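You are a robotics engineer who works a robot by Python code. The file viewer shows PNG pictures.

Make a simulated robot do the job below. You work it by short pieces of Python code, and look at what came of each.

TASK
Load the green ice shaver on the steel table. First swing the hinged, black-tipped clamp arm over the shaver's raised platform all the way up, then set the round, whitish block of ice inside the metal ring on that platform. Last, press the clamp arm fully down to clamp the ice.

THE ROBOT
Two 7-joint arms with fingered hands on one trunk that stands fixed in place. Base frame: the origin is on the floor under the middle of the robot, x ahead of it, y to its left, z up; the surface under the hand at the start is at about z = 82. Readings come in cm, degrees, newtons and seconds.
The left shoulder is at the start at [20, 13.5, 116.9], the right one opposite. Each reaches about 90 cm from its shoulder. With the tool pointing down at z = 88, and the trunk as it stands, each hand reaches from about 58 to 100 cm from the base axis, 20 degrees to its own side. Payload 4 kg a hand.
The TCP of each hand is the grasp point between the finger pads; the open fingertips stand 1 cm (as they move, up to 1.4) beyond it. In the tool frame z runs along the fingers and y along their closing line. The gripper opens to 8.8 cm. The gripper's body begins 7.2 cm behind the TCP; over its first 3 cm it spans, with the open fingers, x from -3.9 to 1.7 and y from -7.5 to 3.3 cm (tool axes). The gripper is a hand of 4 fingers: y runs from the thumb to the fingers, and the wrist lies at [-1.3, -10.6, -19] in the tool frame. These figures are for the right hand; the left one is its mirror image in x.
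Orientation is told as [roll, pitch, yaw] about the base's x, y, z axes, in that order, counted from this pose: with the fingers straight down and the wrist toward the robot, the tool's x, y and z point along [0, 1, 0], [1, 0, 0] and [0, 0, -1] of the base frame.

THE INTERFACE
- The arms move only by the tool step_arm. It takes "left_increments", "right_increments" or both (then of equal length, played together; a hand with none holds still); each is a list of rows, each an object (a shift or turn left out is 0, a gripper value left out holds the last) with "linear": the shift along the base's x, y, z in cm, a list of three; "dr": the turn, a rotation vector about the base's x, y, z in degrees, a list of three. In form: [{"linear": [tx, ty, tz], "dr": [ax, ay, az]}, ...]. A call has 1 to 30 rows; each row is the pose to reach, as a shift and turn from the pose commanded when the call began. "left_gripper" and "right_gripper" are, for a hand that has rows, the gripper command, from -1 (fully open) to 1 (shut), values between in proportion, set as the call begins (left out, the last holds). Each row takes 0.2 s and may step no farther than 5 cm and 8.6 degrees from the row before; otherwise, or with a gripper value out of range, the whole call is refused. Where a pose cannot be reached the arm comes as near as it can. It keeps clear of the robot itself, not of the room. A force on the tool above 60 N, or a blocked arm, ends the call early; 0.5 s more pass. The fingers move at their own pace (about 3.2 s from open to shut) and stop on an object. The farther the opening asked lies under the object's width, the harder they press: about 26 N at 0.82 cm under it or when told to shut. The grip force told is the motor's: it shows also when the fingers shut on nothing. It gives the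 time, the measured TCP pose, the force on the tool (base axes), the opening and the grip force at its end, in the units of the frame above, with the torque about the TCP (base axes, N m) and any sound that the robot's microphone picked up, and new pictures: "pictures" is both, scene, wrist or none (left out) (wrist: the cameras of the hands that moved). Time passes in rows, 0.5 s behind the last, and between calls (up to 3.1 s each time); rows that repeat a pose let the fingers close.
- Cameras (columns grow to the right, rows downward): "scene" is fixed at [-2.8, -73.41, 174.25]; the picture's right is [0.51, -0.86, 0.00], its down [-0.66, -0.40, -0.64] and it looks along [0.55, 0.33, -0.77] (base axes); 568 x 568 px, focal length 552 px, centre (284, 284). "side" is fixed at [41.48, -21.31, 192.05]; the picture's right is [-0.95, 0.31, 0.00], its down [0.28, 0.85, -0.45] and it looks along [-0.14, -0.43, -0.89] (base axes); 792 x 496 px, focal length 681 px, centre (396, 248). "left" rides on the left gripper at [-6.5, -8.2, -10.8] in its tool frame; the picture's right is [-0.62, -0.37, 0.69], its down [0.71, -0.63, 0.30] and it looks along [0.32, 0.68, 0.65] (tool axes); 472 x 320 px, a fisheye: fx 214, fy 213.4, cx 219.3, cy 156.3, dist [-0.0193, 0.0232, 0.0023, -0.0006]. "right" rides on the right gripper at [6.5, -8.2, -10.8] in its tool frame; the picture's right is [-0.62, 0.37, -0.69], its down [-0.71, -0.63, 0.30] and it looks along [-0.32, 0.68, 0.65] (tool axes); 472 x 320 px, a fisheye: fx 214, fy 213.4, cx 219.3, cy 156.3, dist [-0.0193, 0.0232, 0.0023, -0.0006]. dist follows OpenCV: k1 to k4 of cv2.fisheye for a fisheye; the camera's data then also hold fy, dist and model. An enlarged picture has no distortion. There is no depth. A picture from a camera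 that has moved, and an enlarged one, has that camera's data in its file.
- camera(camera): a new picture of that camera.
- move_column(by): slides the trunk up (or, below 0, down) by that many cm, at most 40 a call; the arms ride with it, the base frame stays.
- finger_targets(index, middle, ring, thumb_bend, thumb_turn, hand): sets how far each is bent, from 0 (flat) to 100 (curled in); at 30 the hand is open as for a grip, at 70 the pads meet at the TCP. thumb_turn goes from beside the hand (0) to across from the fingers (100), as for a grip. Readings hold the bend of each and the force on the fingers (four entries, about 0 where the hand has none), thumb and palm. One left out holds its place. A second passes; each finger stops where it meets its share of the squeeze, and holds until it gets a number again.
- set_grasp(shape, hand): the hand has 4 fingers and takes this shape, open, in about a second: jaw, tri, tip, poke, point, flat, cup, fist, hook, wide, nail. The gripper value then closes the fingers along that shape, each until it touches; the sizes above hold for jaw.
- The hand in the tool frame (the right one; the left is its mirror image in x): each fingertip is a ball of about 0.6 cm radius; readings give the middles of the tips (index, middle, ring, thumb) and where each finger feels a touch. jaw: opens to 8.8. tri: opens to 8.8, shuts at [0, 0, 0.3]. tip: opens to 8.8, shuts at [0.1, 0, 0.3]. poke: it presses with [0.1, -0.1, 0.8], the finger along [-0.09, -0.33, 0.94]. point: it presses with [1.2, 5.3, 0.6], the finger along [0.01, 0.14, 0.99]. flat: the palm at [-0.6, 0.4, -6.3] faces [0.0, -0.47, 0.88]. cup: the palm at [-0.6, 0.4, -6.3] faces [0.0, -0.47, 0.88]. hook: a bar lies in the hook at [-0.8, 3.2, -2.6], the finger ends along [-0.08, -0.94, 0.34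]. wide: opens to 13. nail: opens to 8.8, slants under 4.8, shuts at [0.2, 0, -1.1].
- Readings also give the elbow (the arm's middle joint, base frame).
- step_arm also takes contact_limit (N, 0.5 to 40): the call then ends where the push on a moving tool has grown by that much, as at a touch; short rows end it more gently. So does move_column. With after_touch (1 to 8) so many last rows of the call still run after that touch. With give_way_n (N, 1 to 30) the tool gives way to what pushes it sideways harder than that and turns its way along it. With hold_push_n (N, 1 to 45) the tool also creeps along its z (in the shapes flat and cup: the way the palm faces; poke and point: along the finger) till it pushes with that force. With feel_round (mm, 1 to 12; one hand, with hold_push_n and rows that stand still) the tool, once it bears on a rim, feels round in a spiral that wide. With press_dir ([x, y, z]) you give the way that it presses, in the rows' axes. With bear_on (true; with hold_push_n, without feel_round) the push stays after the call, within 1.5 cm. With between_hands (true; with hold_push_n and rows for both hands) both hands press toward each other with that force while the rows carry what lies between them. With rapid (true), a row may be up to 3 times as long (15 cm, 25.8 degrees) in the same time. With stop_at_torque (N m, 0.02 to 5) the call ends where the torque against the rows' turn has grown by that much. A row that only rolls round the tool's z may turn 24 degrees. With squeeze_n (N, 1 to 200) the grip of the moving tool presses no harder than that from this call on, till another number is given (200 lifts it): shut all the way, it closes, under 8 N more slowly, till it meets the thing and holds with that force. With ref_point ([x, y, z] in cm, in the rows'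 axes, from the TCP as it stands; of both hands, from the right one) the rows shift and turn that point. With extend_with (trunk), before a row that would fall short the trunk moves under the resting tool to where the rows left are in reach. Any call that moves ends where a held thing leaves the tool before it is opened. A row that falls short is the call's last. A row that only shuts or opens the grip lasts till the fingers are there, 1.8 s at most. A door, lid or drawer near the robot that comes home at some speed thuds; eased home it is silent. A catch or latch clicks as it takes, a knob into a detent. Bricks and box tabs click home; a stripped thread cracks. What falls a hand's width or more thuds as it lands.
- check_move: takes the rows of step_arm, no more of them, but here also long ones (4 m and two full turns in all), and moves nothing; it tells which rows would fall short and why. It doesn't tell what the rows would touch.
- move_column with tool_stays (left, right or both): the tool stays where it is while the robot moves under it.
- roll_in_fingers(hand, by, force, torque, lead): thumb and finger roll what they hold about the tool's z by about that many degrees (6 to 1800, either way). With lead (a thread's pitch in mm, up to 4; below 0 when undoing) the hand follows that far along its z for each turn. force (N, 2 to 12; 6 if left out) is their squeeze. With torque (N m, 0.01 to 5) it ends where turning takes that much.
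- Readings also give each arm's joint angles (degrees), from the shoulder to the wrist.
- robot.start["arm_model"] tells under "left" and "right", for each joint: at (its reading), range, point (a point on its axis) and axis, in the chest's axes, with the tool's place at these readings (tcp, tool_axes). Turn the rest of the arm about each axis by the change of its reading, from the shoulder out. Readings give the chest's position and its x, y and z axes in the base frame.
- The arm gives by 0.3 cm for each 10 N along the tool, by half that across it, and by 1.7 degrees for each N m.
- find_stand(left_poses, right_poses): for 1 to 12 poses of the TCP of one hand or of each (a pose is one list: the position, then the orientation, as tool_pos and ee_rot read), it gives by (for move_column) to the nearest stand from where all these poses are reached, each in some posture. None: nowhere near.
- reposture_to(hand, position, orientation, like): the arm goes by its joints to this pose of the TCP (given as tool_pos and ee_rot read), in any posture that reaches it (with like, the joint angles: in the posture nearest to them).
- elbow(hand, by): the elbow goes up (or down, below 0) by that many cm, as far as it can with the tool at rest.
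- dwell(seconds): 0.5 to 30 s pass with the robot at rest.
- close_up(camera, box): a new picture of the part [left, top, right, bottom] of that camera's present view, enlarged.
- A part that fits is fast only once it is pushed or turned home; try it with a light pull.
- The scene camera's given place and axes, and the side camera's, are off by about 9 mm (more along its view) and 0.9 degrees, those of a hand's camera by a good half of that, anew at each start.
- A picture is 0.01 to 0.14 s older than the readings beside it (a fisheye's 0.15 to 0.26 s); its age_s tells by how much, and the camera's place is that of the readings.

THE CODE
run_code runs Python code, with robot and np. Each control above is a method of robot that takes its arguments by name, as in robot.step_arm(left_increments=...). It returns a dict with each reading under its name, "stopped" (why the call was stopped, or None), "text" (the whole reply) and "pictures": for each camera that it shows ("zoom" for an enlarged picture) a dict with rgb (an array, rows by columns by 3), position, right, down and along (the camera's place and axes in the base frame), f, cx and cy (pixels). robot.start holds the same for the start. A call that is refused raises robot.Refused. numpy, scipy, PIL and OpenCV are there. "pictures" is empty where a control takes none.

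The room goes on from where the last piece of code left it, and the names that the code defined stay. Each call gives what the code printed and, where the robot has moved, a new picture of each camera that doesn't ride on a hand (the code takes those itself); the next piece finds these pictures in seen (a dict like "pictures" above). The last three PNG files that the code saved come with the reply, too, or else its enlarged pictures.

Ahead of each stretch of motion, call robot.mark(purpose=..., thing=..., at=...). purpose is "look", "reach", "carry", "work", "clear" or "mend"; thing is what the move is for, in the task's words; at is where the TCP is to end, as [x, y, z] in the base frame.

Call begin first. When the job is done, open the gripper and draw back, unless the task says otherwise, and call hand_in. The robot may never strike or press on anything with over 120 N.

Request:
begin()

```text
The code runs in /workdir/runs/start0.
t: 0.0
left_tool_pos: [52.15, -10.1, 130.83]
left_ee_rot: [0.1, 0.0, 0.1]
left_ft_force: [0.6, -0.2, 0.7]
left_moment: [0.03, 0.01, -0.03]
left_width: 8.76
left_grasp_force: 0.1
left_shape: jaw
left_bend: [30.0, 30.0, 30.0, 30.0, 97.0]
left_finger forces: [0.0, 0.0, 0.0, 0.0, 0.0, 0.1]
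left_fingertips: [[-0.55, 4.96, 0.19], [0.89, 5.06, 0.28], [2.36, 5.05, -0.05], [0.0, -4.97, 0.01]]
left_joint angles: [-60.0, -7.7, -12.4, 110.0, -34.5, 55.5, 61.7]
left_elbow: [20.09, 15.02, 153.22]
right_tool_pos: [21.0, -53.43, 128.85]
right_ee_rot: [0.1, 0.2, 0.1]
right_ft_force: [0.3, -0.6, -0.9]
right_moment: [0.01, -0.02, 0.01]
right_width: 8.77
right_grasp_force: 0.0
right_shape: jaw
right_bend: [30.0, 30.0, 30.0, 30.0, 97.0]
right_finger forces: [0.0, 0.0, 0.0, 0.1, 0.0, 0.0]
right_fingertips: [[0.52, 4.88, 0.26], [-0.88, 5.02, 0.23], [-2.29, 4.98, 0.01], [0.02, -5.05, 0.09]]
right_joint angles: [95.1, 10.7, -9.7, 92.6, 37.2, 88.3, -109.9]
right_elbow: [18.4, -23.66, 151.53]
trunk travel left (down, up): [-62.4, 14.6]
chest position: [20.08, -0.1, 116.91]
chest axes: [[1.0, 0.0, -0.0009], [0.0, 1.0, 0.0004], [0.0009, -0.0004, 1.0]]
at 0 s; pictures: scene, side
```

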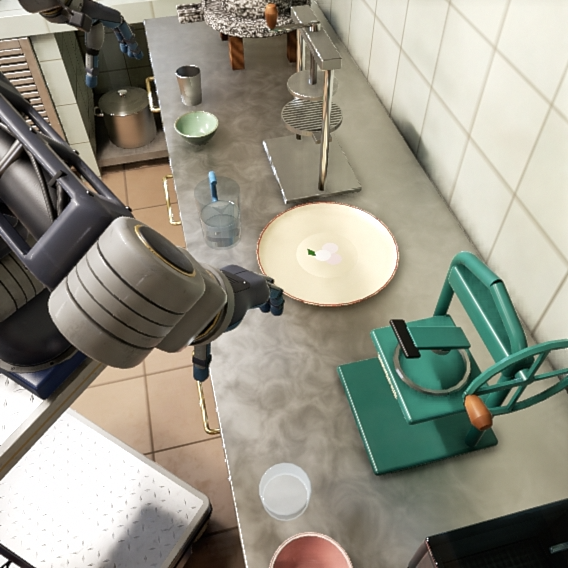

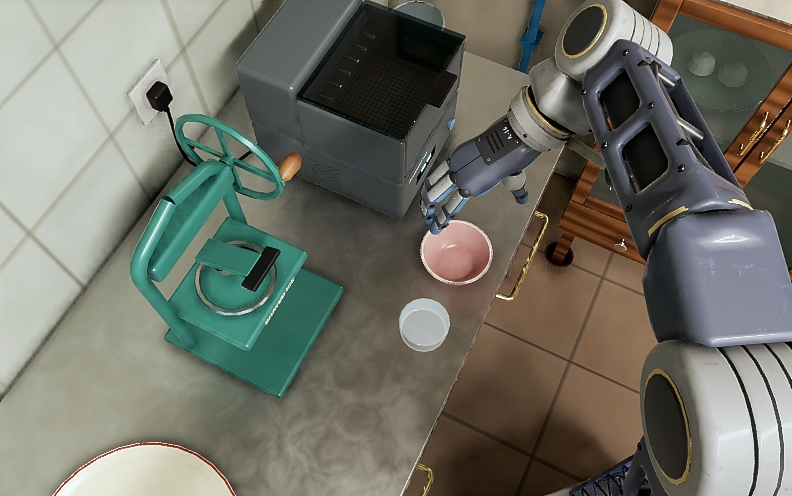

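```python
from PIL import Image
import json
print(robot.start.keys())
print(json.dumps(robot.start['arm_model'],default=str)[:3000])
P=robot.start['pictures']
for k,v in P.items():
    print(k,{a:b for a,b in v.items() if a!='rgb'})
z1=robot.close_up(camera='scene',box=[320,235,568,483])
z2=robot.close_up(camera='side',box=[110,100,410,400])
z3=robot.close_up(camera='side',box=[370,270,480,380])
```

```text
dict_keys(['stopped', 'text', 't', 'left_tool_pos', 'left_ee_rot', 'left_ft_force', 'left_moment', 'left_width', 'left_grasp_force', 'left_shape', 'left_bend', 'left_finger forces', 'left_fingertips', 'left_joint angles', 'left_elbow', 'right_tool_pos', 'right_ee_rot', 'right_ft_force', 'right_moment', 'right_width', 'right_grasp_force', 'right_shape', 'right_bend', 'right_finger forces', 'right_fingertips', 'right_joint angles', 'right_elbow', 'trunk travel left (down, up)', 'chest position', 'chest axes', 'pictures', 'arm_model'])
{"left": {"at": [-59.99, -7.69, -12.44, 110.0, -34.55, 55.54, 61.66], "range": [[-124.0, 124.0], [-84.0, 118.0], [-147.0, 147.0], [2.0, 147.0], [-164.0, 164.0], [-115.0, 115.0], [-172.0, 172.0]], "point": [[-0.09, 13.54, -14.96], [-0.1, 13.55, 0.04], [-0.83, 14.8, 10.75], [-0.06, 15.03, 36.24], [7.23, 7.09, 37.65], [21.43, -8.69, 32.97], [25.65, -8.69, 27.38]], "axis": [[-0.0009, 0.0004, 1.0], [0.8659, 0.5002, 0.0005], [0.0678, -0.1162, -0.9909], [0.7388, 0.6733, -0.0285], [-0.6532, 0.7259, 0.2154], [0.7025, 0.4749, 0.5301], [-0.6025, 0.0004, 0.7981]], "slides": [false, false, false, false, false, false, false], "tcp": [32.04, -9.96, 14.0], "tool_axes": [[0.0, 1.0, -0.0005], [1.0, 0.0, 0.0009], [0.0009, -0.0005, -1.0]]}, "right": {"at": [95.1, 10.68, -9.68, 92.64, 37.24, 88.3, -109.88], "range": [[-124.0, 124.0], [-84.0, 118.0], [-147.0,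 147.0], [2.0, 147.0], [-164.0, 164.0], [-115.0, 115.0], [-172.0, 172.0]], "point": [[-0.09, -13.46, -14.95], [-0.1, -13.45, 0.05], [-0.29, -15.45, 10.68], [-1.66, -23.61, 34.79], [-4.35, -34.07, 36.07], [-9.83, -54.51, 31.12], [-5.63, -54.5, 25.52]], "axis": [[0.0009, -0.0004, -1.0], [0.996, -0.0889, 0.0009], [-0.0173, -0.1842, 0.9827], [0.9672, -0.2522, -0.0302], [-0.2523, -0.9405, -0.2276], [0.7525, -0.3386, 0.5649], [0.6005, 0.0008, -0.7996]], "slides": [false, false, false, false, false, false, false], "tcp": [0.73, -53.24, 12.12], "tool_axes": [[-0.0017, 1.0, -0.0003], [1.0, 0.0017, -0.0016], [-0.0016, -0.0003, -1.0]]}}
scene {'position': array([ -2.8 , -73.41, 174.25]), 'right': array([ 0.5135, -0.8581,  0.    ]), 'down': array([-0.6608, -0.3954, -0.6379]), 'along': array([ 0.5474,  0.3276, -0.7701]), 'f': 552.3, 'cx': 284.0, 'cy': 284.0, 'age_s': 0.028}
right {'position': array([ 12.75, -46.95, 139.82]), 'right': array([ 0.3711, -0.6193,  0.6918]), 'down': array([-0.6302, -0.7153, -0.3021]), 'along': array([ 0.6819, -0.3239, -0.6558]), 'f': 214.0, 'cx': 219.3, 'cy': 156.3, 'fy': 213.4, 'dist': array([-0.0193,  0.0232,  0.0023, -0.0006]), 'model': 'fisheye', 'age_s': 0.184}
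left {'position': array([ 44.12, -16.44, 141.63]), 'right': array([-0.3694, -0.6195, -0.6927]), 'down': array([-0.6304,  0.7147, -0.3031]), 'along': array([ 0.6828,  0.3247, -0.6545]), 'f': 214.0, 'cx': 219.3, 'cy': 156.3, 'fy': 213.4, 'dist': array([-0.0193,  0.0232,  0.0023, -0.0006]), 'model': 'fisheye', 'age_s': 0.252}
side {'position': array([ 41.48, -21.31, 192.05]), 'right': array([-0.9501,  0.3118,  0.    ]), 'down': array([ 0.2782,  0.8477, -0.4516]), 'along': array([-0.1408, -0.4291, -0.8922]), 'f': 681.4, 'cx': 396.0, 'cy': 248.0, 'age_s': 0.031}
at 0 s; pictures: 002_zoom.png, 003_zoom.png, 004_zoom.png
```

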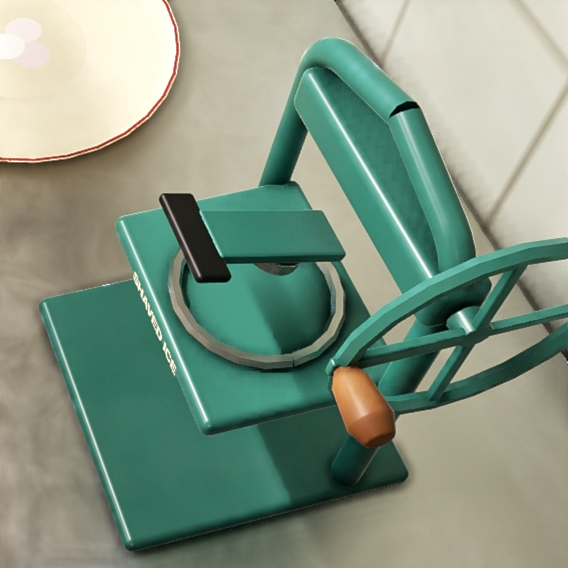

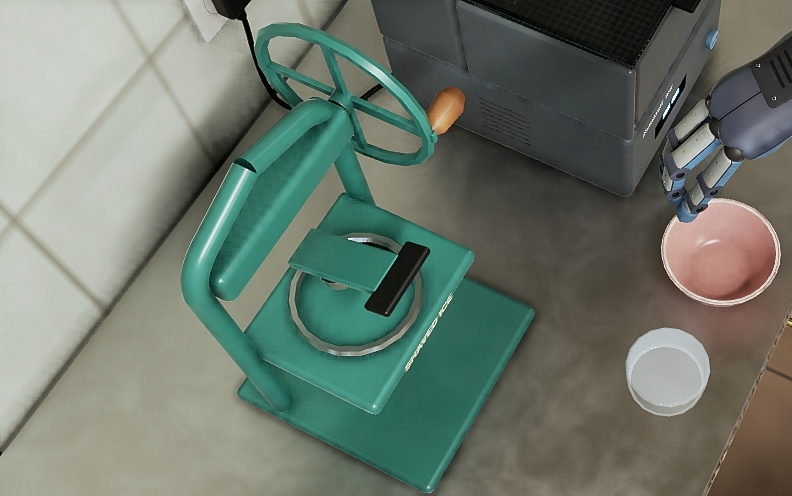

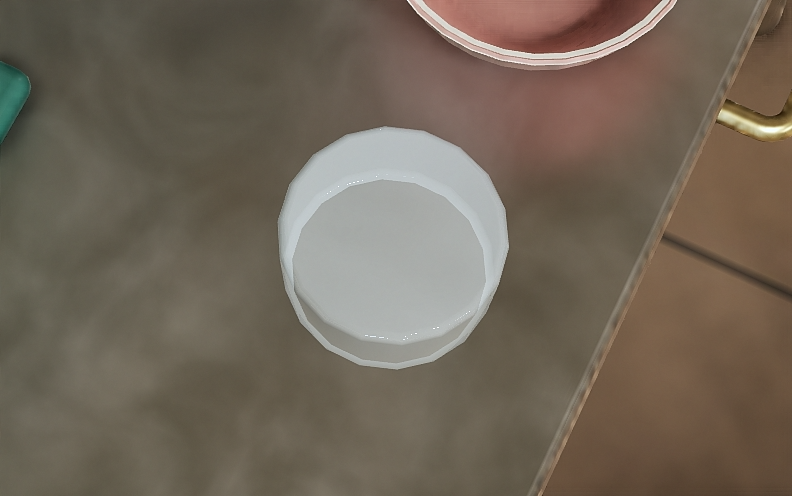

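```python
def show(p,name,scale=1):
    im=Image.fromarray(np.asarray(p['rgb']).astype(np.uint8))
    if scale!=1: im=im.resize((int(im.width*scale),int(im.height*scale)),Image.LANCZOS)
    im.save(name)
for z in (z1,z2,z3):
    print({a:b for a,b in z['pictures']['zoom'].items() if a!='rgb'})
z4=robot.close_up(camera='scene',box=[370,295,490,415])
z5=robot.close_up(camera='side',box=[160,215,320,335])
show(z4['pictures']['zoom'],'a.png',1.5)
show(z5['pictures']['zoom'],'b.png',1.5)
show(P['right'],'c.png',2)
```

```text
{'position': array([ -2.8 , -73.41, 174.25]), 'right': array([ 0.5135, -0.8581,  0.    ]), 'down': array([-0.6608, -0.3954, -0.6379]), 'along': array([ 0.5474,  0.3276, -0.7701]), 'f': 1265.0, 'cx': -82.5, 'cy': 112.2, 'age_s': 0.028}
{'position': array([ 41.48, -21.31, 192.05]), 'right': array([-0.9501,  0.3118,  0.    ]), 'down': array([ 0.2782,  0.8477, -0.4516]), 'along': array([-0.1408, -0.4291, -0.8922]), 'f': 1126.5, 'cx': 620.9, 'cy': 244.7, 'age_s': 0.031}
{'position': array([ 41.48, -21.31, 192.05]), 'right': array([-0.9501,  0.3118,  0.    ]), 'down': array([ 0.2782,  0.8477, -0.4516]), 'along': array([-0.1408, -0.4291, -0.8922]), 'f': 3072.4, 'cx': 265.2, 'cy': -99.2, 'age_s': 0.031}
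at 0 s; pictures: a.png, b.png, c.png
```

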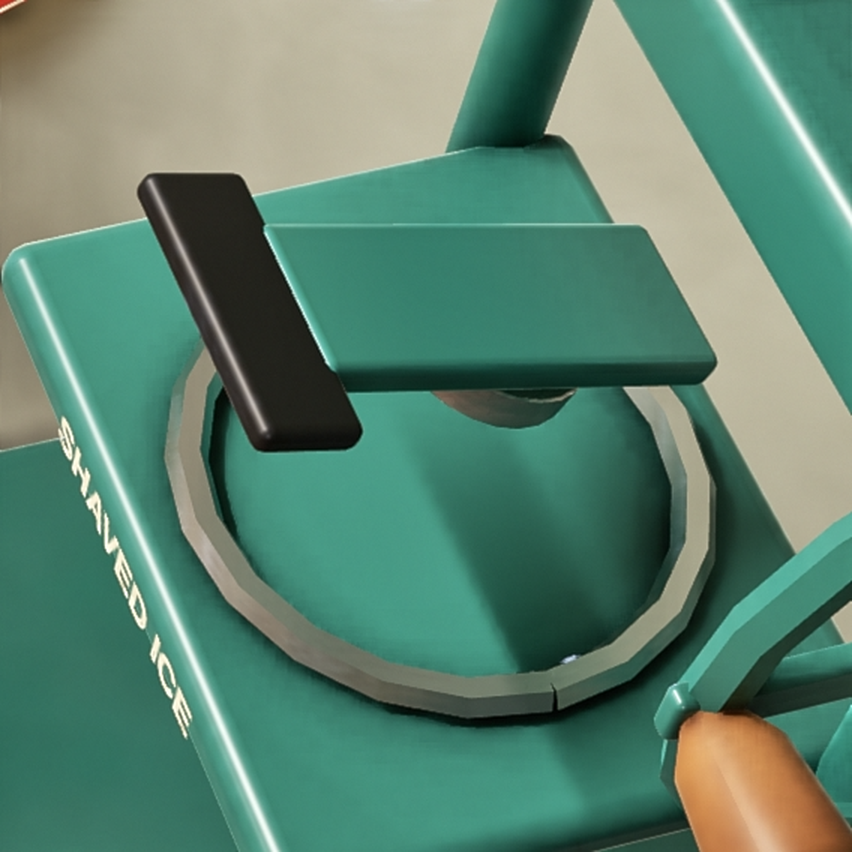

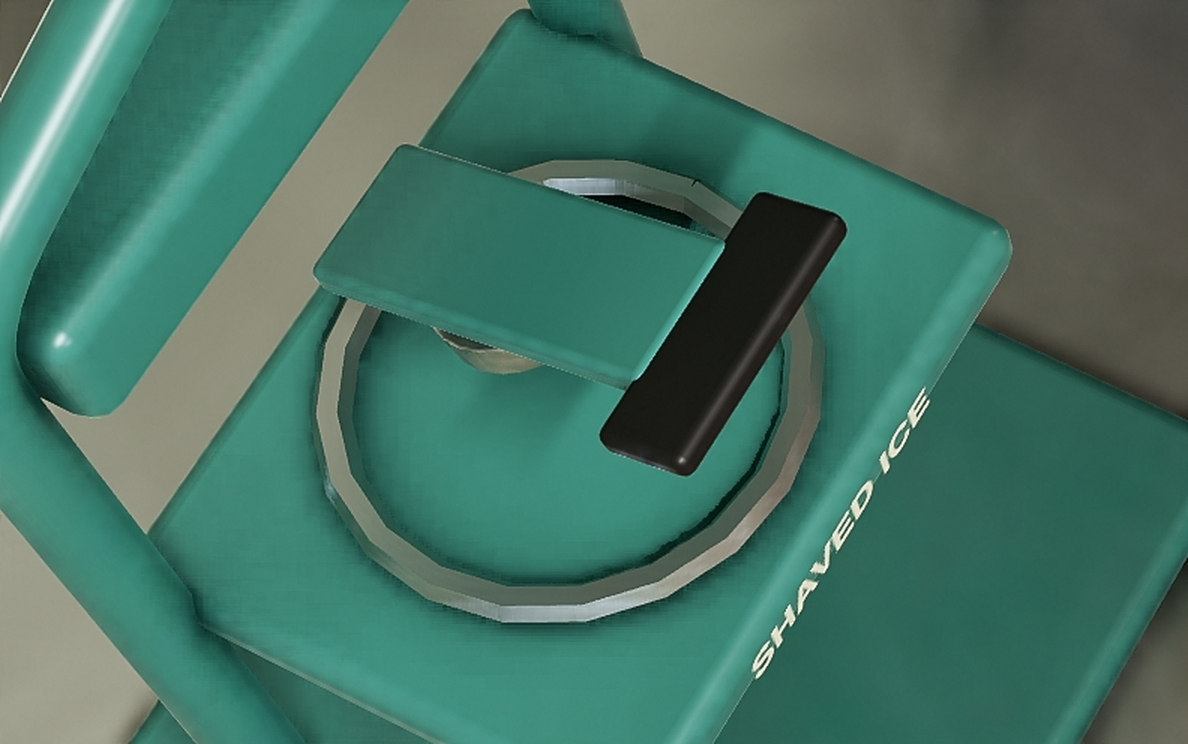

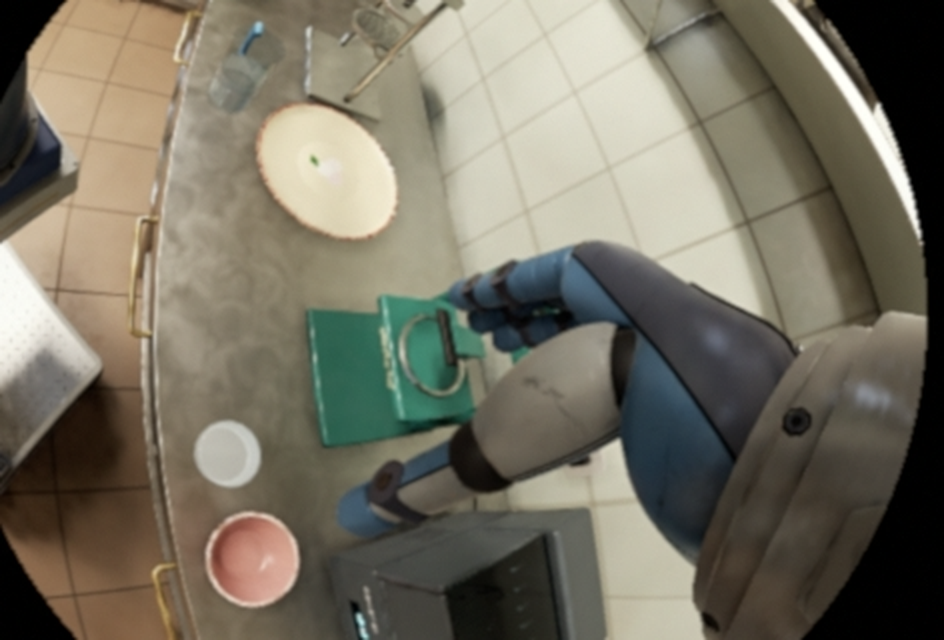

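```python
import cv2
np.set_printoptions(precision=2,suppress=True)
def ray(p,u,v,s=1):
    u=u/s;v=v/s
    if p.get('model')=='fisheye':
        K=np.array([[p['f'],0,p['cx']],[0,p['fy'],p['cy']],[0,0,1.]])
        x,y=cv2.fisheye.undistortPoints(np.array([[[u,v]]],float),K,np.array(p['dist'],float))[0,0]
    else:
        x=(u-p['cx'])/p['f'];y=(v-p['cy'])/p['f']
    d=p['along']+x*p['right']+y*p['down']
    return np.array(p['position'],float),d/np.linalg.norm(d)
def tri(*rs):
    A=np.zeros((3,3));b=np.zeros(3)
    for o,d in rs:
        M=np.eye(3)-np.outer(d,d);A+=M;b+=M@o
    x=np.linalg.solve(A,b)
    return x,[round(float(np.linalg.norm(np.cross(x-o,d))),2) for o,d in rs]
def onz(r,z):
    o,d=r;return o+d*(z-o[2])/d[2]
def proj(p,X):
    X=np.atleast_2d(X)-p['position']
    c=np.stack([X@p['right'],X@p['down'],X@p['along']],1)
    if p.get('model')=='fisheye':
        r=np.hypot(c[:,0],c[:,1]);th=np.arctan2(r,c[:,2]);k=p['dist']
        td=th*(1+k[0]*th**2+k[1]*th**4+k[2]*th**6+k[3]*th**8)
        return np.stack([p['cx']+p['f']*td*c[:,0]/r,p['cy']+p['fy']*td*c[:,1]/r],1)
    return np.stack([p['cx']+p['f']*c[:,0]/c[:,2],p['cy']+p['f']*c[:,1]/c[:,2]],1)
Z=lambda z:z['pictures']['zoom']
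pairs={
'tip front L':((143,177),(690,470)),
'tip rear L':((241,174),(600,437)),
'tip front R':((257,440),(845,220)),
'tip rear R':((362,432),(758,191)),
'arm rear L':((642,225),(314,271)),
'arm rear R':((717,361),(401,143)),
'arm front L':((264,225),(634,378)),
'arm front R':((333,368),(725,241)),
}
for k,(a,b) in pairs.items():
    print(k,*tri(ray(Z(z4),*a,1.5),ray(Z(z5),*b,1.5)))
pairs2={
'plat front L':((118,219),(377,410)),
'plat front R':((207,426),(473,253)),
'plat rear L':((296,183),(244,334)),
'base front L':((41,301),(429,490)),
'base front R':((128,544),(535,309)),
'base rear R':((408,472),(350,215)),
'arch gap':((403,106),(245,164)),
'handle tip':((378,436),(457,92)),
'hub':((458,322),(340,100)),
'beam L top':((305,72),(222,285)),
}
for k,(a,b) in pairs2.items():
    print(k,*tri(ray(Z(z1),*a),ray(Z(z2),*b)))
z6=robot.close_up(camera='scene',box=[235,440,335,540])
z7=robot.close_up(camera='right',box=[140,130,280,240])
z8=robot.close_up(camera='right',box=[70,190,170,310])
```

```text
tip front L [ 48.05 -62.11 106.19] [0.3, 0.3]
tip rear L [ 49.8  -63.81 105.48] [0.36, 0.36]
tip front R [ 43.23 -66.88 106.28] [0.44, 0.44]
tip rear R [ 44.97 -68.59 105.61] [0.43, 0.43]
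arm rear L [ 55.6  -71.65 102.26] [0.4, 0.4]
arm rear R [ 52.95 -74.31 102.31] [0.44, 0.44]
arm front L [ 48.7  -64.83 105.69] [0.42, 0.42]
arm front R [ 45.98 -67.49 105.79] [0.42, 0.42]
plat front L [ 51.93 -58.49  95.84] [0.23, 0.23]
plat front R [ 39.76 -70.83  95.9 ] [0.33, 0.33]
plat rear L [ 61.7  -68.96  96.47] [0.41, 0.41]
base front L [ 50.3  -54.    82.56] [0.28, 0.28]
base front R [ 35.03 -69.03  83.15] [0.33, 0.33]
base rear R [ 50.8  -85.11  84.14] [0.8, 0.8]
arch gap [ 55.08 -73.71 115.44] [0.5, 0.5]
handle tip [ 37.16 -79.76 108.97] [0.49, 0.49]
hub [ 46.98 -81.79 108.98] [0.83, 0.83]
beam L top [ 59.81 -67.   109.95] [0.36, 0.36]
at 0 s; pictures: 007_zoom.png, 008_zoom.png, 009_zoom.png
```

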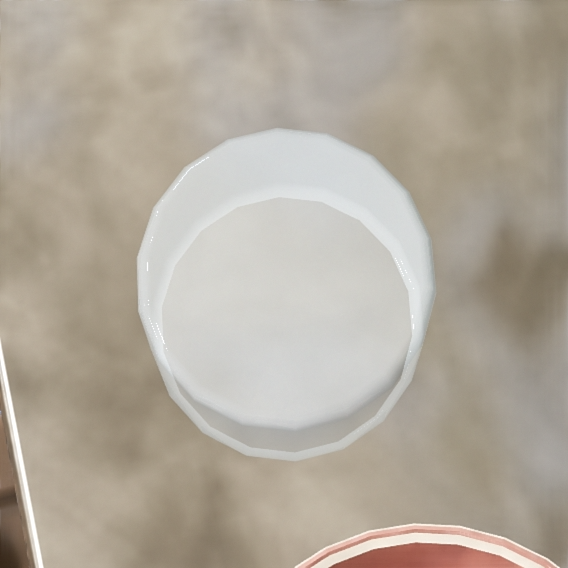

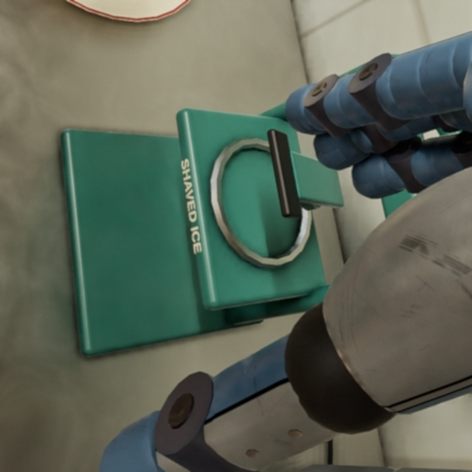

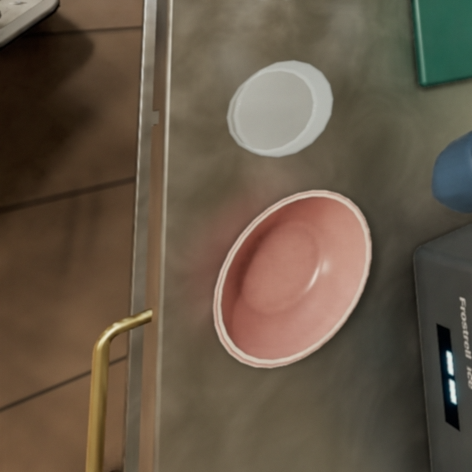

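```python
z9=robot.close_up(camera='scene',box=[175,265,305,395])
z10=robot.close_up(camera='side',box=[400,150,550,244])
show(Z(z9),'a.png',1.5);show(Z(z10),'b.png',1.5);show(P['left'],'c.png',2)
from scipy.spatial.transform import Rotation as Rot
R0=np.array([[0,1,0],[1,0,0],[0,0,-1.]]).T
def Rof(rpy): return Rot.from_euler('xyz',rpy,degrees=True).as_matrix()@R0
def rpy(R): return Rot.from_matrix(R@R0.T).as_euler('xyz',degrees=True)
def tips(r,h='right'):
    return np.array(r[h+'_tool_pos'])+np.array(r[h+'_fingertips'])@Rof(r[h+'_ee_rot']).T
T=tips(robot.start);print(T)
print(proj(Z(z9),T)*1.5);print(proj(Z(z10),T)*1.5);print(proj(P['right'],T)*2);print(proj(Z(z7),T))
print(proj(P['scene'],tips(robot.start,'left')))
```

```text
[[ 25.88 -52.9  128.57]
 [ 26.02 -54.3  128.6 ]
 [ 25.98 -55.71 128.82]
 [ 15.95 -53.42 128.78]]
[[533.76 255.05]
 [613.15 283.94]
 [688.26 314.14]
 [188.65 732.96]]
[[ 339.17  592.8 ]
 [ 294.06  508.49]
 [ 262.45  414.13]
 [1009.26  355.81]]
[[456.8  298.14]
 [477.57 319.04]
 [499.24 340.34]
 [356.   512.88]]
[[297.72 113.34]
 [329.58 145.38]
 [363.29 178.34]
 [131.15 472.87]]
[[137.27  51.57]
 [130.78  49.5 ]
 [123.19  45.14]
 [ 89.92  78.42]]
at 0 s; pictures: a.png, b.png, c.png
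```

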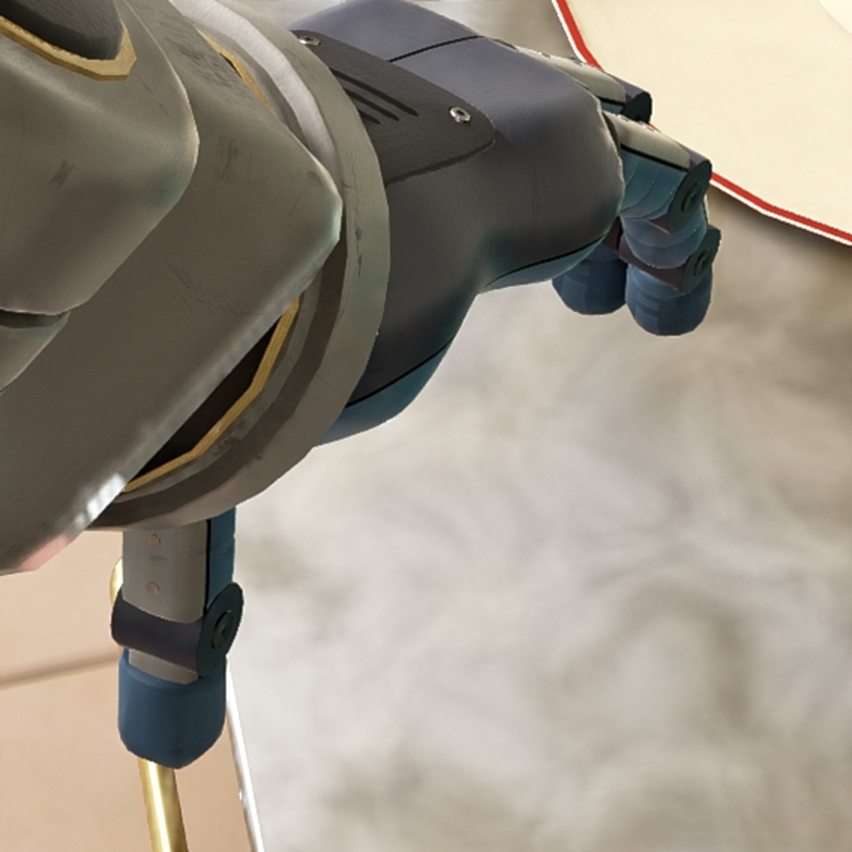

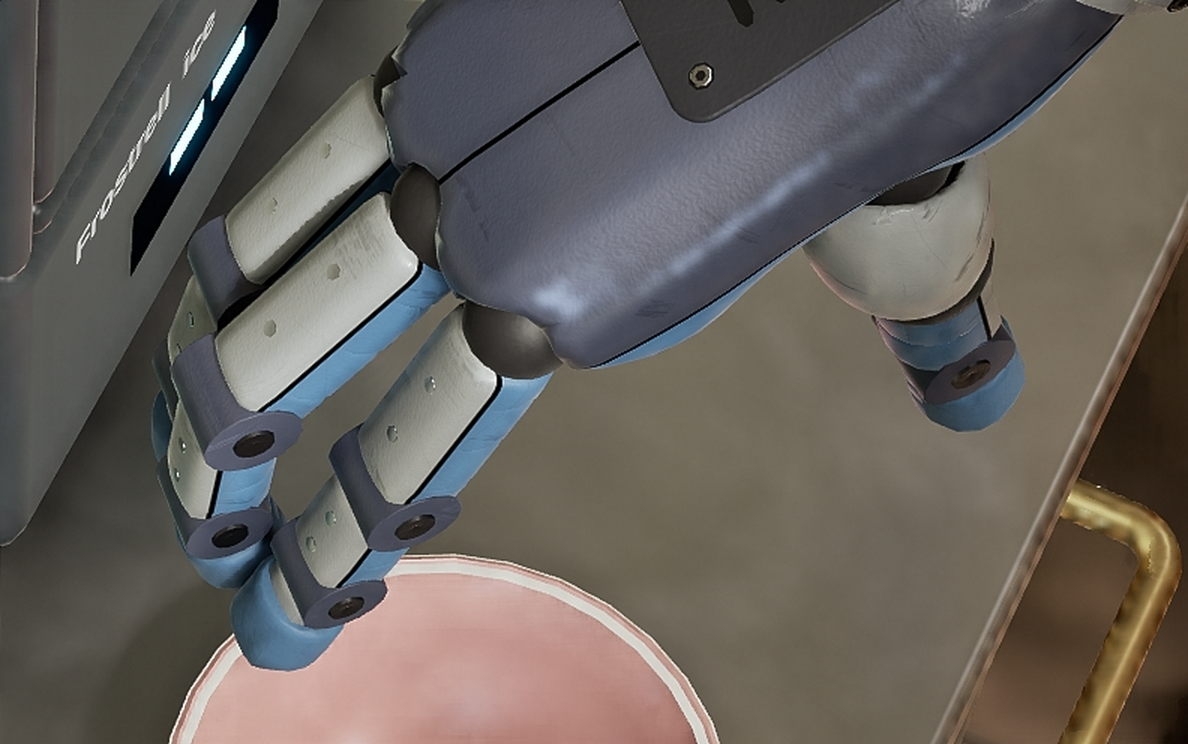

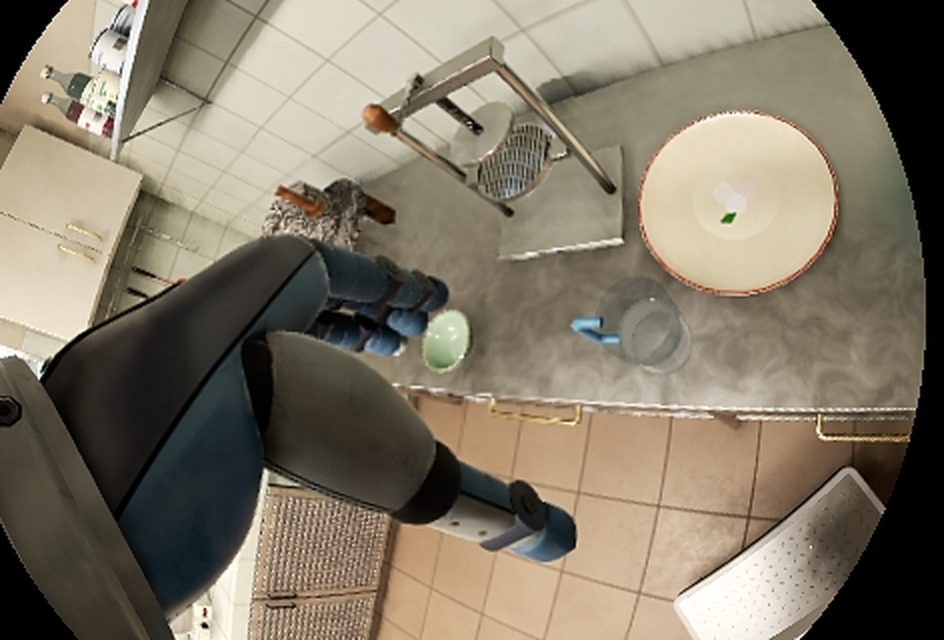

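```python
from scipy.optimize import least_squares
def corr(p,c,Rt=None):
    q=dict(p);dt=np.array(c[:3]);dr=np.radians(c[3:6])
    if Rt is not None: dt=Rt@dt;dr=Rt@dr
    Rm=Rot.from_rotvec(dr).as_matrix()
    q['position']=p['position']+dt
    for k in('right','down','along'):q[k]=Rm@p[k]
    return q
Rs=Rof(robot.start['right_ee_rot'])
obs=[] # cam, pic, Rt, name, uv, sigma(px)
def add(cam,p,name,uv,s=1,sig=0.1,Rt=None): obs.append((cam,p,Rt,name,np.array(uv,float)/s,sig))
for k,(a,b) in pairs.items():
    add('scene',Z(z4),k,a,1.5);add('side',Z(z5),k,b,1.5)
for k in ['plat front L','plat front R','plat rear L','base front L','base front R']:
    a,b=pairs2[k];add('scene',Z(z1),k,a,sig=.15);add('side',Z(z2),k,b,sig=.15)
add('scene',Z(z1),'gap C',(403,106),sig=.3);add('side',Z(z2),'gap C',(245,164),sig=.3)
for k,uv in {'tip front L':(273,131),'tip front R':(289,214),'plat front L':(183,112),'plat front R':(210,305),'base front L':(64,132),'base front R':(85,353),'arm rear R':(344,204)}.items():
    add('right',Z(z7),k,uv,sig=.2,Rt=Rs)
known={'i':T[0],'m':T[1],'r':T[2],'t':T[3]}
TL=tips(robot.start,'left');known['lt']=TL[3];known['li']=TL[0]
for k,uv in {'m':(592,272),'r':(669,293),'t':(171,718)}.items(): add('scene',Z(z9),k,uv,1.5,.15)
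for k,uv in {'i':(287,620),'m':(238,538),'t':(970,383)}.items(): add('side',Z(z10),k,uv,1.5,.15)
for k,uv in {'i':(310,110),'m':(338,143),'r':(378,172)}.items(): add('right',Z(z7),k,uv,1,.15,Rs)
add('right',P['right'],'t',(362,510),2,.15,Rs)
z11=robot.close_up(camera='scene',box=[60,10,160,110])
print(proj(Z(z11),TL))
```

```text
[[438.88 236.1 ]
 [402.02 224.32]
 [358.88 199.58]
 [169.91 388.59]]
at 0 s; pictures: 012_zoom.png
```

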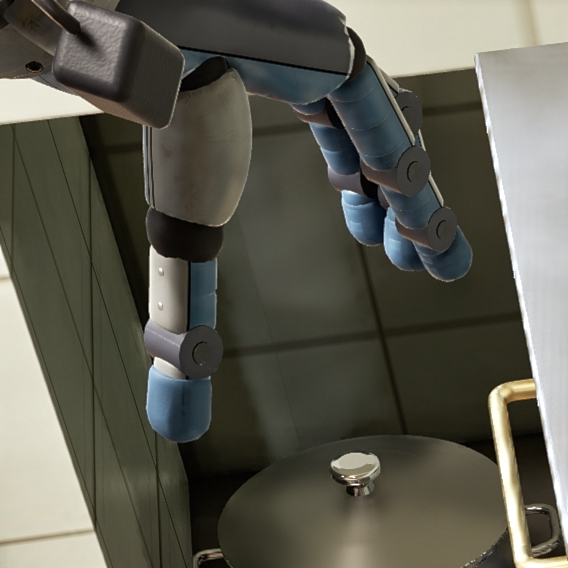

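```python
add('scene',Z(z11),'lt',(179,413),1,.15);add('scene',Z(z11),'li',(448,257),1,.15)
cams=['scene','side','right']
def frame(g):
    ps=np.radians(g[2]);F=np.array([np.cos(ps),np.sin(ps),0]);L=np.array([-F[1],F[0],0])
    return np.array([g[0],g[1],0]),F,L   # F: from robot into the shaver; L: to the left
init={'tip front':(-12,3.4,106),'tip rear':(-9.6,3.4,105.5),'arm rear':(0,1.9,102),'arm front':(-9.7,1.9,105.7),'plat front':(-12,8.6,96),'plat rear':(2,8.6,96),'base front':(-16,10.7,83),'gap':(1,0,115)}
def solve():
    names=list(init)
    def unpack(x):
        C={c:x[6*i:6*i+6] for i,c in enumerate(cams)};g=x[18:21]
        return C,g,{n:x[21+3*i:24+3*i] for i,n in enumerate(names)}
    def res(x):
        C,g,M=unpack(x);O,F,L=frame(g);r=[]
        for cam,p,Rt,n,uv,sig in obs:
            if n in known:X=known[n]
            else:
                m=M[n[:-2]];X=O+F*m[0]+L*m[1]*{'L':1,'R':-1,'C':0}[n[-1]]+[0,0,m[2]]
            q=corr(p,C[cam],Rt);d=np.linalg.norm(X-q['position'])
            r+=list((proj(q,X)[0]-uv)/q['f']*d/sig)
        for c in cams:
            k=0.55 if c=='right' else 1
            r+=list(C[c][:3]/(0.6*k))+list(C[c][3:]/(0.55*k))
        r+=[M['arm rear'][0]*10,M['gap'][1]]
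        return np.array(r)
    x0=np.r_[np.zeros(18),54.3,-73,-45,np.concatenate([init[n] for n in names])]
    s=least_squares(res,x0,loss='soft_l1')
    print('rms',np.sqrt(np.mean(s.fun**2)))
    return unpack(s.x)
C,g,M=solve();print(C,g);[print(k,v) for k,v in M.items()]
O,F,L=frame(g)
def loc(X): X=np.array(X)-O;return np.stack([X@F,X@L,X[...,2]],-1)
def wor(f,l,z): return O+F*f+L*l+np.array([0,0,z])
sc=lambda z:corr(Z(z),C['scene']);sd=lambda z:corr(Z(z),C['side'])
for k,(a,b) in pairs2.items():
    X,e=tri(ray(sc(z1),*a),ray(sd(z2),*b));print(k,loc(X),e)
def fitcirc(sets,x0):
    def res(x):
        return [np.linalg.norm(onz(ray(p,u,v,s),x[2])[:2]-x[:2])-x[3] for p,s,pts in sets for u,v in pts]
    s=least_squares(res,x0);return s.x,np.abs(s.fun).max()
ring,e=fitcirc([(sc(z4),1.5,[(180,450),(195,520),(245,590),(310,648),(390,685),(470,698),(555,690),(630,660),(685,605),(705,545),(705,475),(675,410)]),(sd(z5),1.5,[(322,410),(338,480),(372,540),(435,585),(502,610),(580,610),(655,588),(725,542),(780,480),(808,405),(810,330),(335,335),(550,168),(620,167),(692,186)])],[50,-68,97,5])
print('ring',ring,e,loc(ring[:3]))
top,e=fitcirc([(sc(z6),1,[(280,129),(328,135),(372,156),(408,192),(430,237),(232,138),(186,166),(153,208),(139,258),(265,428),(310,426),(355,410),(220,412)]),(sd(z3),1,[(385,127),(422,131),(460,147),(489,174),(506,210),(345,135),(312,156),(288,186),(279,222),(400,343),(362,338),(437,334)])],[22,-60,86,3.8])
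print('ice top',top,e)
bot,e=fitcirc([(sc(z6),1,[(295,460),(248,457),(203,433),(170,397),(342,449),(385,421),(413,380)]),(sd(z3),1,[(397,368),(360,365),(325,347),(298,320),(435,361),(466,341),(490,310)])],[22,-60,82,3.8])
print('ice bot',bot,e)
```

```text
rms 0.5114143107665152
{'scene': array([-0.49, -1.1 ,  0.93,  0.28,  0.09,  0.15]), 'side': array([-0.49, -0.55, -0.37,  0.  ,  0.1 , -0.52]), 'right': array([ 0.01, -0.2 ,  0.22, -0.07,  0.28, -0.31])} [ 53.26 -73.31 -45.  ]
tip front [-11.94   3.36 106.95]
tip rear [ -9.53   3.38 106.26]
arm rear [  0.     1.86 103.14]
arm front [ -9.59   1.89 106.45]
plat front [-11.71   8.6   96.56]
plat rear [ 2.33  8.01 97.49]
base front [-16.19  10.61  83.58]
gap [  1.11   0.   116.19]
plat front L [-11.79   8.62  96.74] [0.08, 0.08]
plat front R [-11.65  -8.61  96.54] [0.06, 0.06]
plat rear L [ 2.33  8.01 97.5 ] [0.04, 0.04]
base front L [-16.13  10.65  83.56] [0.05, 0.05]
base front R [-16.27 -10.67  83.79] [0.01, 0.01]
base rear R [  5.97 -10.99  85.13] [0.37, 0.37]
arch gap [  1.12   0.04 116.18] [0.03, 0.03]
handle tip [ -7.15 -16.78 109.48] [0.01, 0.01]
hub [  1.11 -11.33 109.65] [0.34, 0.34]
beam L top [ -0.3    8.09 110.82] [0.05, 0.05]
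ring [ 50.13 -70.16  97.55   5.97] 0.09075286620212708 [-4.44  0.02 97.55]
ice top [ 23.55 -58.13  86.02   4.21] 0.08863637564948856
ice bot [ 23.55 -58.13  82.6    4.07] 0.05188687095582889
at 0 s; pictures: none, as the robot has not moved
```

```python
from PIL import ImageDraw
S0=corr(P['scene'],C['scene']);D0=corr(P['side'],C['side']);RC=lambda z,R:corr(Z(z),C['right'],R)
bowl,e=fitcirc([(sd(z2),1,[(661,252),(721,198),(781,252),(720,305),(764,290),(678,290)]),(RC(z8,Rs),1,[(322,190),(372,250),(262,368),(214,305),(340,322),(250,222)]),(sc(z6),1,[(420,524),(500,535),(340,541)])],[16,-68,88,5.7])
print('bowl',bowl,e)
# wheel: circle in a plane l=const
def onl(r,l):
    o,d=r;return o+d*(l-(o-O)@L)/(d@L)
ws=[(sd(z2),[(258,48),(280,27),(330,42),(390,80),(425,122),(428,152),(395,160),(300,105),(270,75)]),(sc(z1),[(335,368),(380,322),(440,283),(500,258),(560,246),(420,402),(480,388),(540,362)])]
s=least_squares(lambda x:[np.hypot(*(loc(onl(ray(p,*uv),x[1]))[[0,2]]-x[[0,2]]))-x[3] for p,pts in ws for uv in pts],[1,-12,110,9]);wheel=s.x;print('wheel',wheel,np.abs(s.fun).max())
def overlay(p,lines,name,s=1.5):
    im=Image.fromarray(np.asarray(p['rgb']).astype(np.uint8));im=im.resize((int(im.width*s),int(im.height*s)),Image.LANCZOS);d=ImageDraw.Draw(im)
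    for ln in lines:
        uv=proj(p,np.array(ln))*s
        if len(uv)==1:u,v=uv[0];d.ellipse([u-3,v-3,u+3,v+3],outline='red')
        else:d.line([tuple(a) for a in uv],fill='red',width=1)
    im.save(name)
def box(f0,f1,l0,l1,z0,z1):
    r=[[wor(f,l,z) for f,l in((f0,l0),(f1,l0),(f1,l1),(f0,l1),(f0,l0))] for z in(z0,z1)]
    return r+[[wor(f,l,z0),wor(f,l,z1)] for f in(f0,f1) for l in(l0,l1)]
def circ(c,r,z): return [[c[0]+r*np.cos(a),c[1]+r*np.sin(a),z] for a in np.linspace(0,2*np.pi,41)]
lines=box(-0.6,2.8,-8.8,8.8,107,111.3)+box(-11.9,3,-8.8,8.8,95,97)+[circ(ring,5.97,97.55),circ(top,4.15,82.4),circ(top,4.15,86.3)]
overlay(sc(z1),lines,'a.png');overlay(sd(z2),lines,'b.png');overlay(RC(z8,Rs),lines,'c.png')
```

```text
bowl [ 14.3  -68.13  86.9    6.2 ] 0.2753945589403699
wheel [  1.61 -12.14 109.09   8.78] 0.7531704097239054
at 0 s; pictures: a.png, b.png, c.png
```

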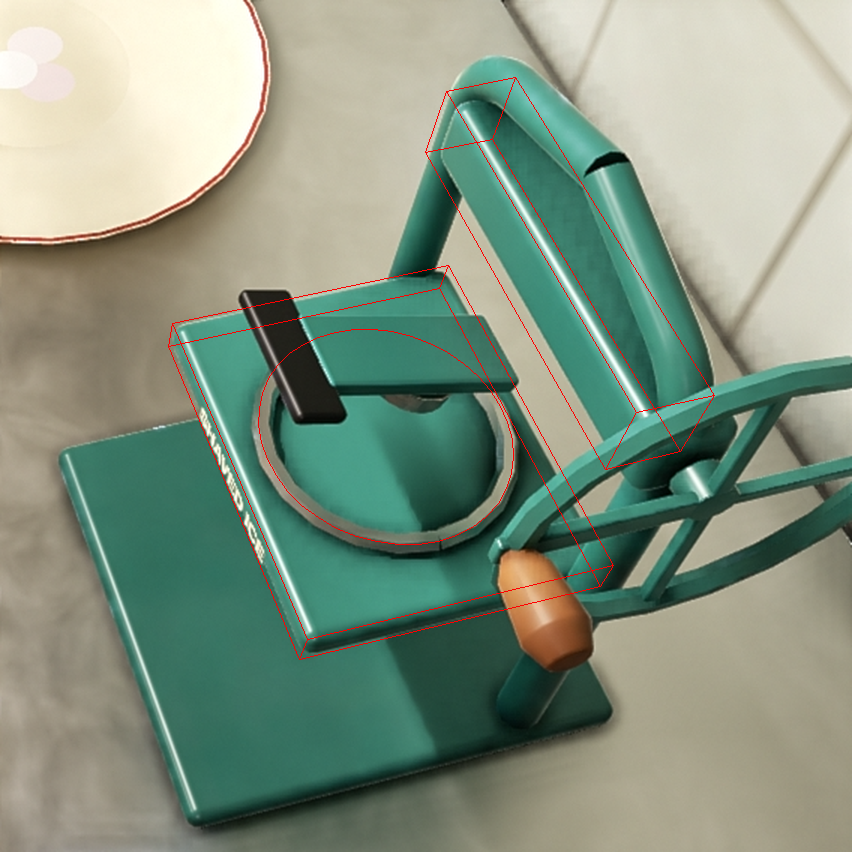

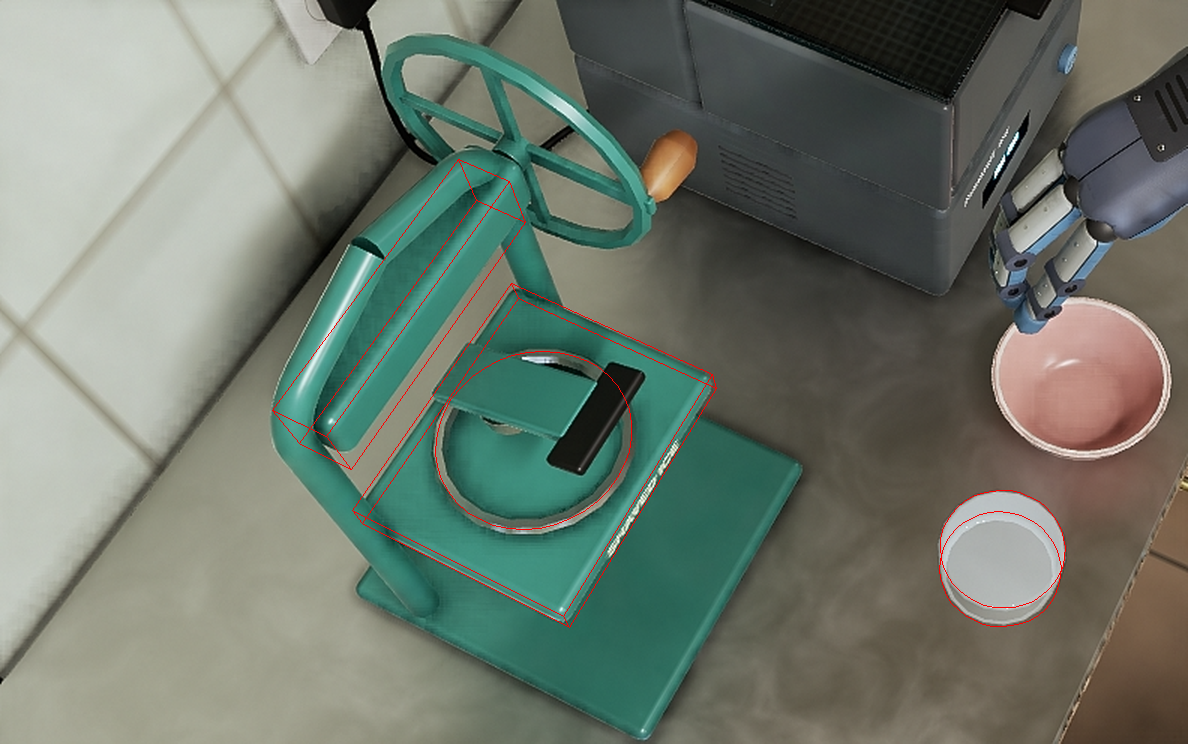

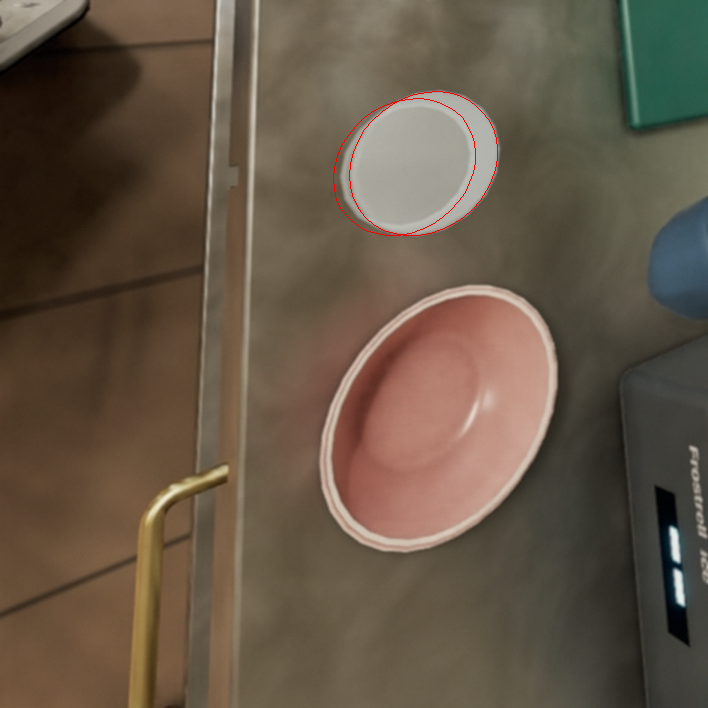

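```python
from scipy.spatial.transform import Slerp
from scipy.interpolate import PchipInterpolator
def Rh(yaw,tilt,extra=0):
    return Rot.from_euler('z',extra,degrees=True).as_matrix()@Rot.from_rotvec(-np.radians(tilt)*L).as_matrix()@Rot.from_euler('z',yaw,degrees=True).as_matrix()@R0
cur={'p':np.array(robot.start['right_tool_pos'],float),'R':Rs.copy()}
def rows_of(poses):
    return [{'linear':[float(a) for a in p-cur['p']],'dr':[float(a) for a in Rot.from_matrix(R@cur['R'].T).as_rotvec(degrees=True)]} for p,R in poses]
def path(way,step=3.5,ang=7.5,ease=True,start=None):
    way=[start or (cur['p'],cur['R'])]+way
    ps=np.array([w[0] for w in way]);Rr=Rot.from_matrix([w[1] for w in way])
    seg=[max(np.linalg.norm(ps[i+1]-ps[i])/step,np.degrees((Rr[i+1]*Rr[i].inv()).magnitude())/ang,1e-3) for i in range(len(way)-1)]
    t=np.r_[0,np.cumsum(seg)];pi=PchipInterpolator(t,ps);sl=Slerp(t,Rr)
    n=int(np.ceil(t[-1]+(1.2 if ease else 0)))
    w=np.ones(n)
    if ease and n>3:w[0]=0.6;w[-1]=0.4;w[-2]=0.8
    s=np.minimum(np.cumsum(w)/w.sum()*t[-1],t[-1])
    return [(pi(a),sl(a).as_matrix()) for a in s]
def brief(r):
    print('t',r['t'],'stopped',r['stopped'])
    for k in('tool_pos','ee_rot','ft_force','moment','width','grasp_force','bend','finger forces','fingertips','joint angles','elbow'):print(' ',k,r['right_'+k])
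    print('  tips local',loc(tips(r)).round(2).tolist(),'chest',r['chest position'])
    for k in r:
        if k not in robot.start:print(' *',k,r[k])
def go(poses,**kw):
    r=robot.step_arm(right_increments=rows_of(poses),**kw)
    if r['stopped']: cur['p']=np.array(r['right_tool_pos'],float);cur['R']=Rof(r['right_ee_rot'])
    else: cur['p']=np.array(poses[-1][0]);cur['R']=poses[-1][1]
    brief(r);print('  err',np.array(r['right_tool_pos'])-poses[-1][0]);return r
IDX=np.array([0.52,4.9,0.24])
H=np.array([-0.17,102.65])
def armpt(a,r,off,l=0):
    a=np.radians(a);return wor(H[0]-r*np.cos(a)+off*np.sin(a),l,H[1]+r*np.sin(a)+off*np.cos(a))
def fp(X,R,pt=None): return (X-R@(IDX if pt is None else pt),R)
pre=fp(wor(-16,-0.5,105.5),Rh(-120,60))
mid=fp(wor(-23,-1,116),Rh(-80,40))
p1=path([mid,pre]);print(len(p1),pre[0],rpy(pre[1]))
print(robot.check_move(right_increments=rows_of(p1))['text'])
lift=[fp(armpt(a,11,-1.1,-0.5),Rh(-120,np.interp(a,[12,90],[60,42]))) for a in (12,30,50,70,90)]
print(robot.check_move(right_increments=rows_of(p1+lift))['text'])
for p,R in p1: print(p,loc(p+R@IDX),p+R@np.array([-1.3,-10.6,-19]))
```

```text
19 [ 44.07 -58.33 104.09] [  59.13  -12.95 -127.37]
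right hand would fall short: row 11, 12, 13, 14, 15, 16, 17, 18, 19 (row 11: joint 4 at its end (1 is at the shoulder); short by 1.2 cm and 5.0 degrees; another posture of the arm reaches the last pose; with extend_with the robot looks for a place from which the rows are in reach)
right fingertips at the last pose, as now bent (base frame): [[41.4, -62.2, 105.7], [40.7, -62.1, 104.5], [39.7, -61.7, 103.4], [46.9, -54.4, 103.1]]
right hand would fall short: row 11, 12, 13, 14, 15, 16, 17, 18, 19, 20 (row 11: joint 4 at its end (1 is at the shoulder); short by 1.2 cm and 5.0 degrees; another posture of the arm reaches the last pose; with extend_with the robot looks for a place from which the rows are in reach)
right fingertips at the last pose, as now bent (base frame): [[51.8, -72.6, 113.8], [50.8, -72.3, 112.9], [49.7, -71.7, 112.2], [56.8, -64.3, 111.8]]
[ 21.66 -53.43 128.16] [-33.05  -4.66 128.09] [ 10.35 -53.97 146.78]
[ 22.79 -53.43 126.99] [-31.87  -4.27 127.23] [ 10.32 -52.52 144.84]
[ 23.94 -53.44 125.78] [-30.74  -3.92 126.34] [ 10.55 -50.96 142.8 ]
[ 25.11 -53.45 124.54] [-29.65  -3.6  125.41] [ 11.04 -49.32 140.67]
[ 26.31 -53.46 123.28] [-28.62  -3.3  124.44] [ 11.8  -47.62 138.46]
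[ 27.53 -53.47 121.98] [-27.65  -3.01 123.43] [ 12.84 -45.89 136.19]
[ 28.77 -53.49 120.66] [-26.74  -2.73 122.37] [ 14.16 -44.17 133.88]
[ 30.03 -53.51 119.32] [-25.9   -2.44 121.27] [ 15.76 -42.47 131.56]
[ 31.31 -53.53 117.95] [-25.12  -2.15 120.11] [ 17.63 -40.85 129.23]
[ 32.6  -53.55 116.56] [-24.4   -1.83 118.89] [ 19.76 -39.31 126.91]
[ 33.91 -53.58 115.16] [-23.74  -1.48 117.63] [ 22.13 -37.88 124.63]
[ 35.23 -53.62 113.73] [-23.13  -1.09 116.3 ] [ 24.73 -36.6  122.4 ]
[ 36.58 -53.77 112.28] [-22.42  -0.74 114.83] [ 26.75 -36.05 120.3 ]
[ 37.96 -54.27 110.78] [-21.46  -0.56 113.23] [ 28.69 -36.01 118.24]
[ 39.38 -55.03 109.24] [-20.31  -0.52 111.53] [ 30.76 -36.27 116.22]
[ 40.82 -55.98 107.66] [-19.02  -0.54 109.73] [ 32.93 -36.76 114.24]
[ 42.29 -57.04 106.05] [-17.66  -0.56 107.85] [ 35.2  -37.41 112.33]
[ 43.47 -57.9  104.74] [-16.55  -0.53 106.29] [ 37.07 -37.98 110.85]
[ 44.07 -58.33 104.09] [-16.   -0.5 105.5] [ 38.02 -38.28 110.12]
at 0 s; pictures: scene, side
```

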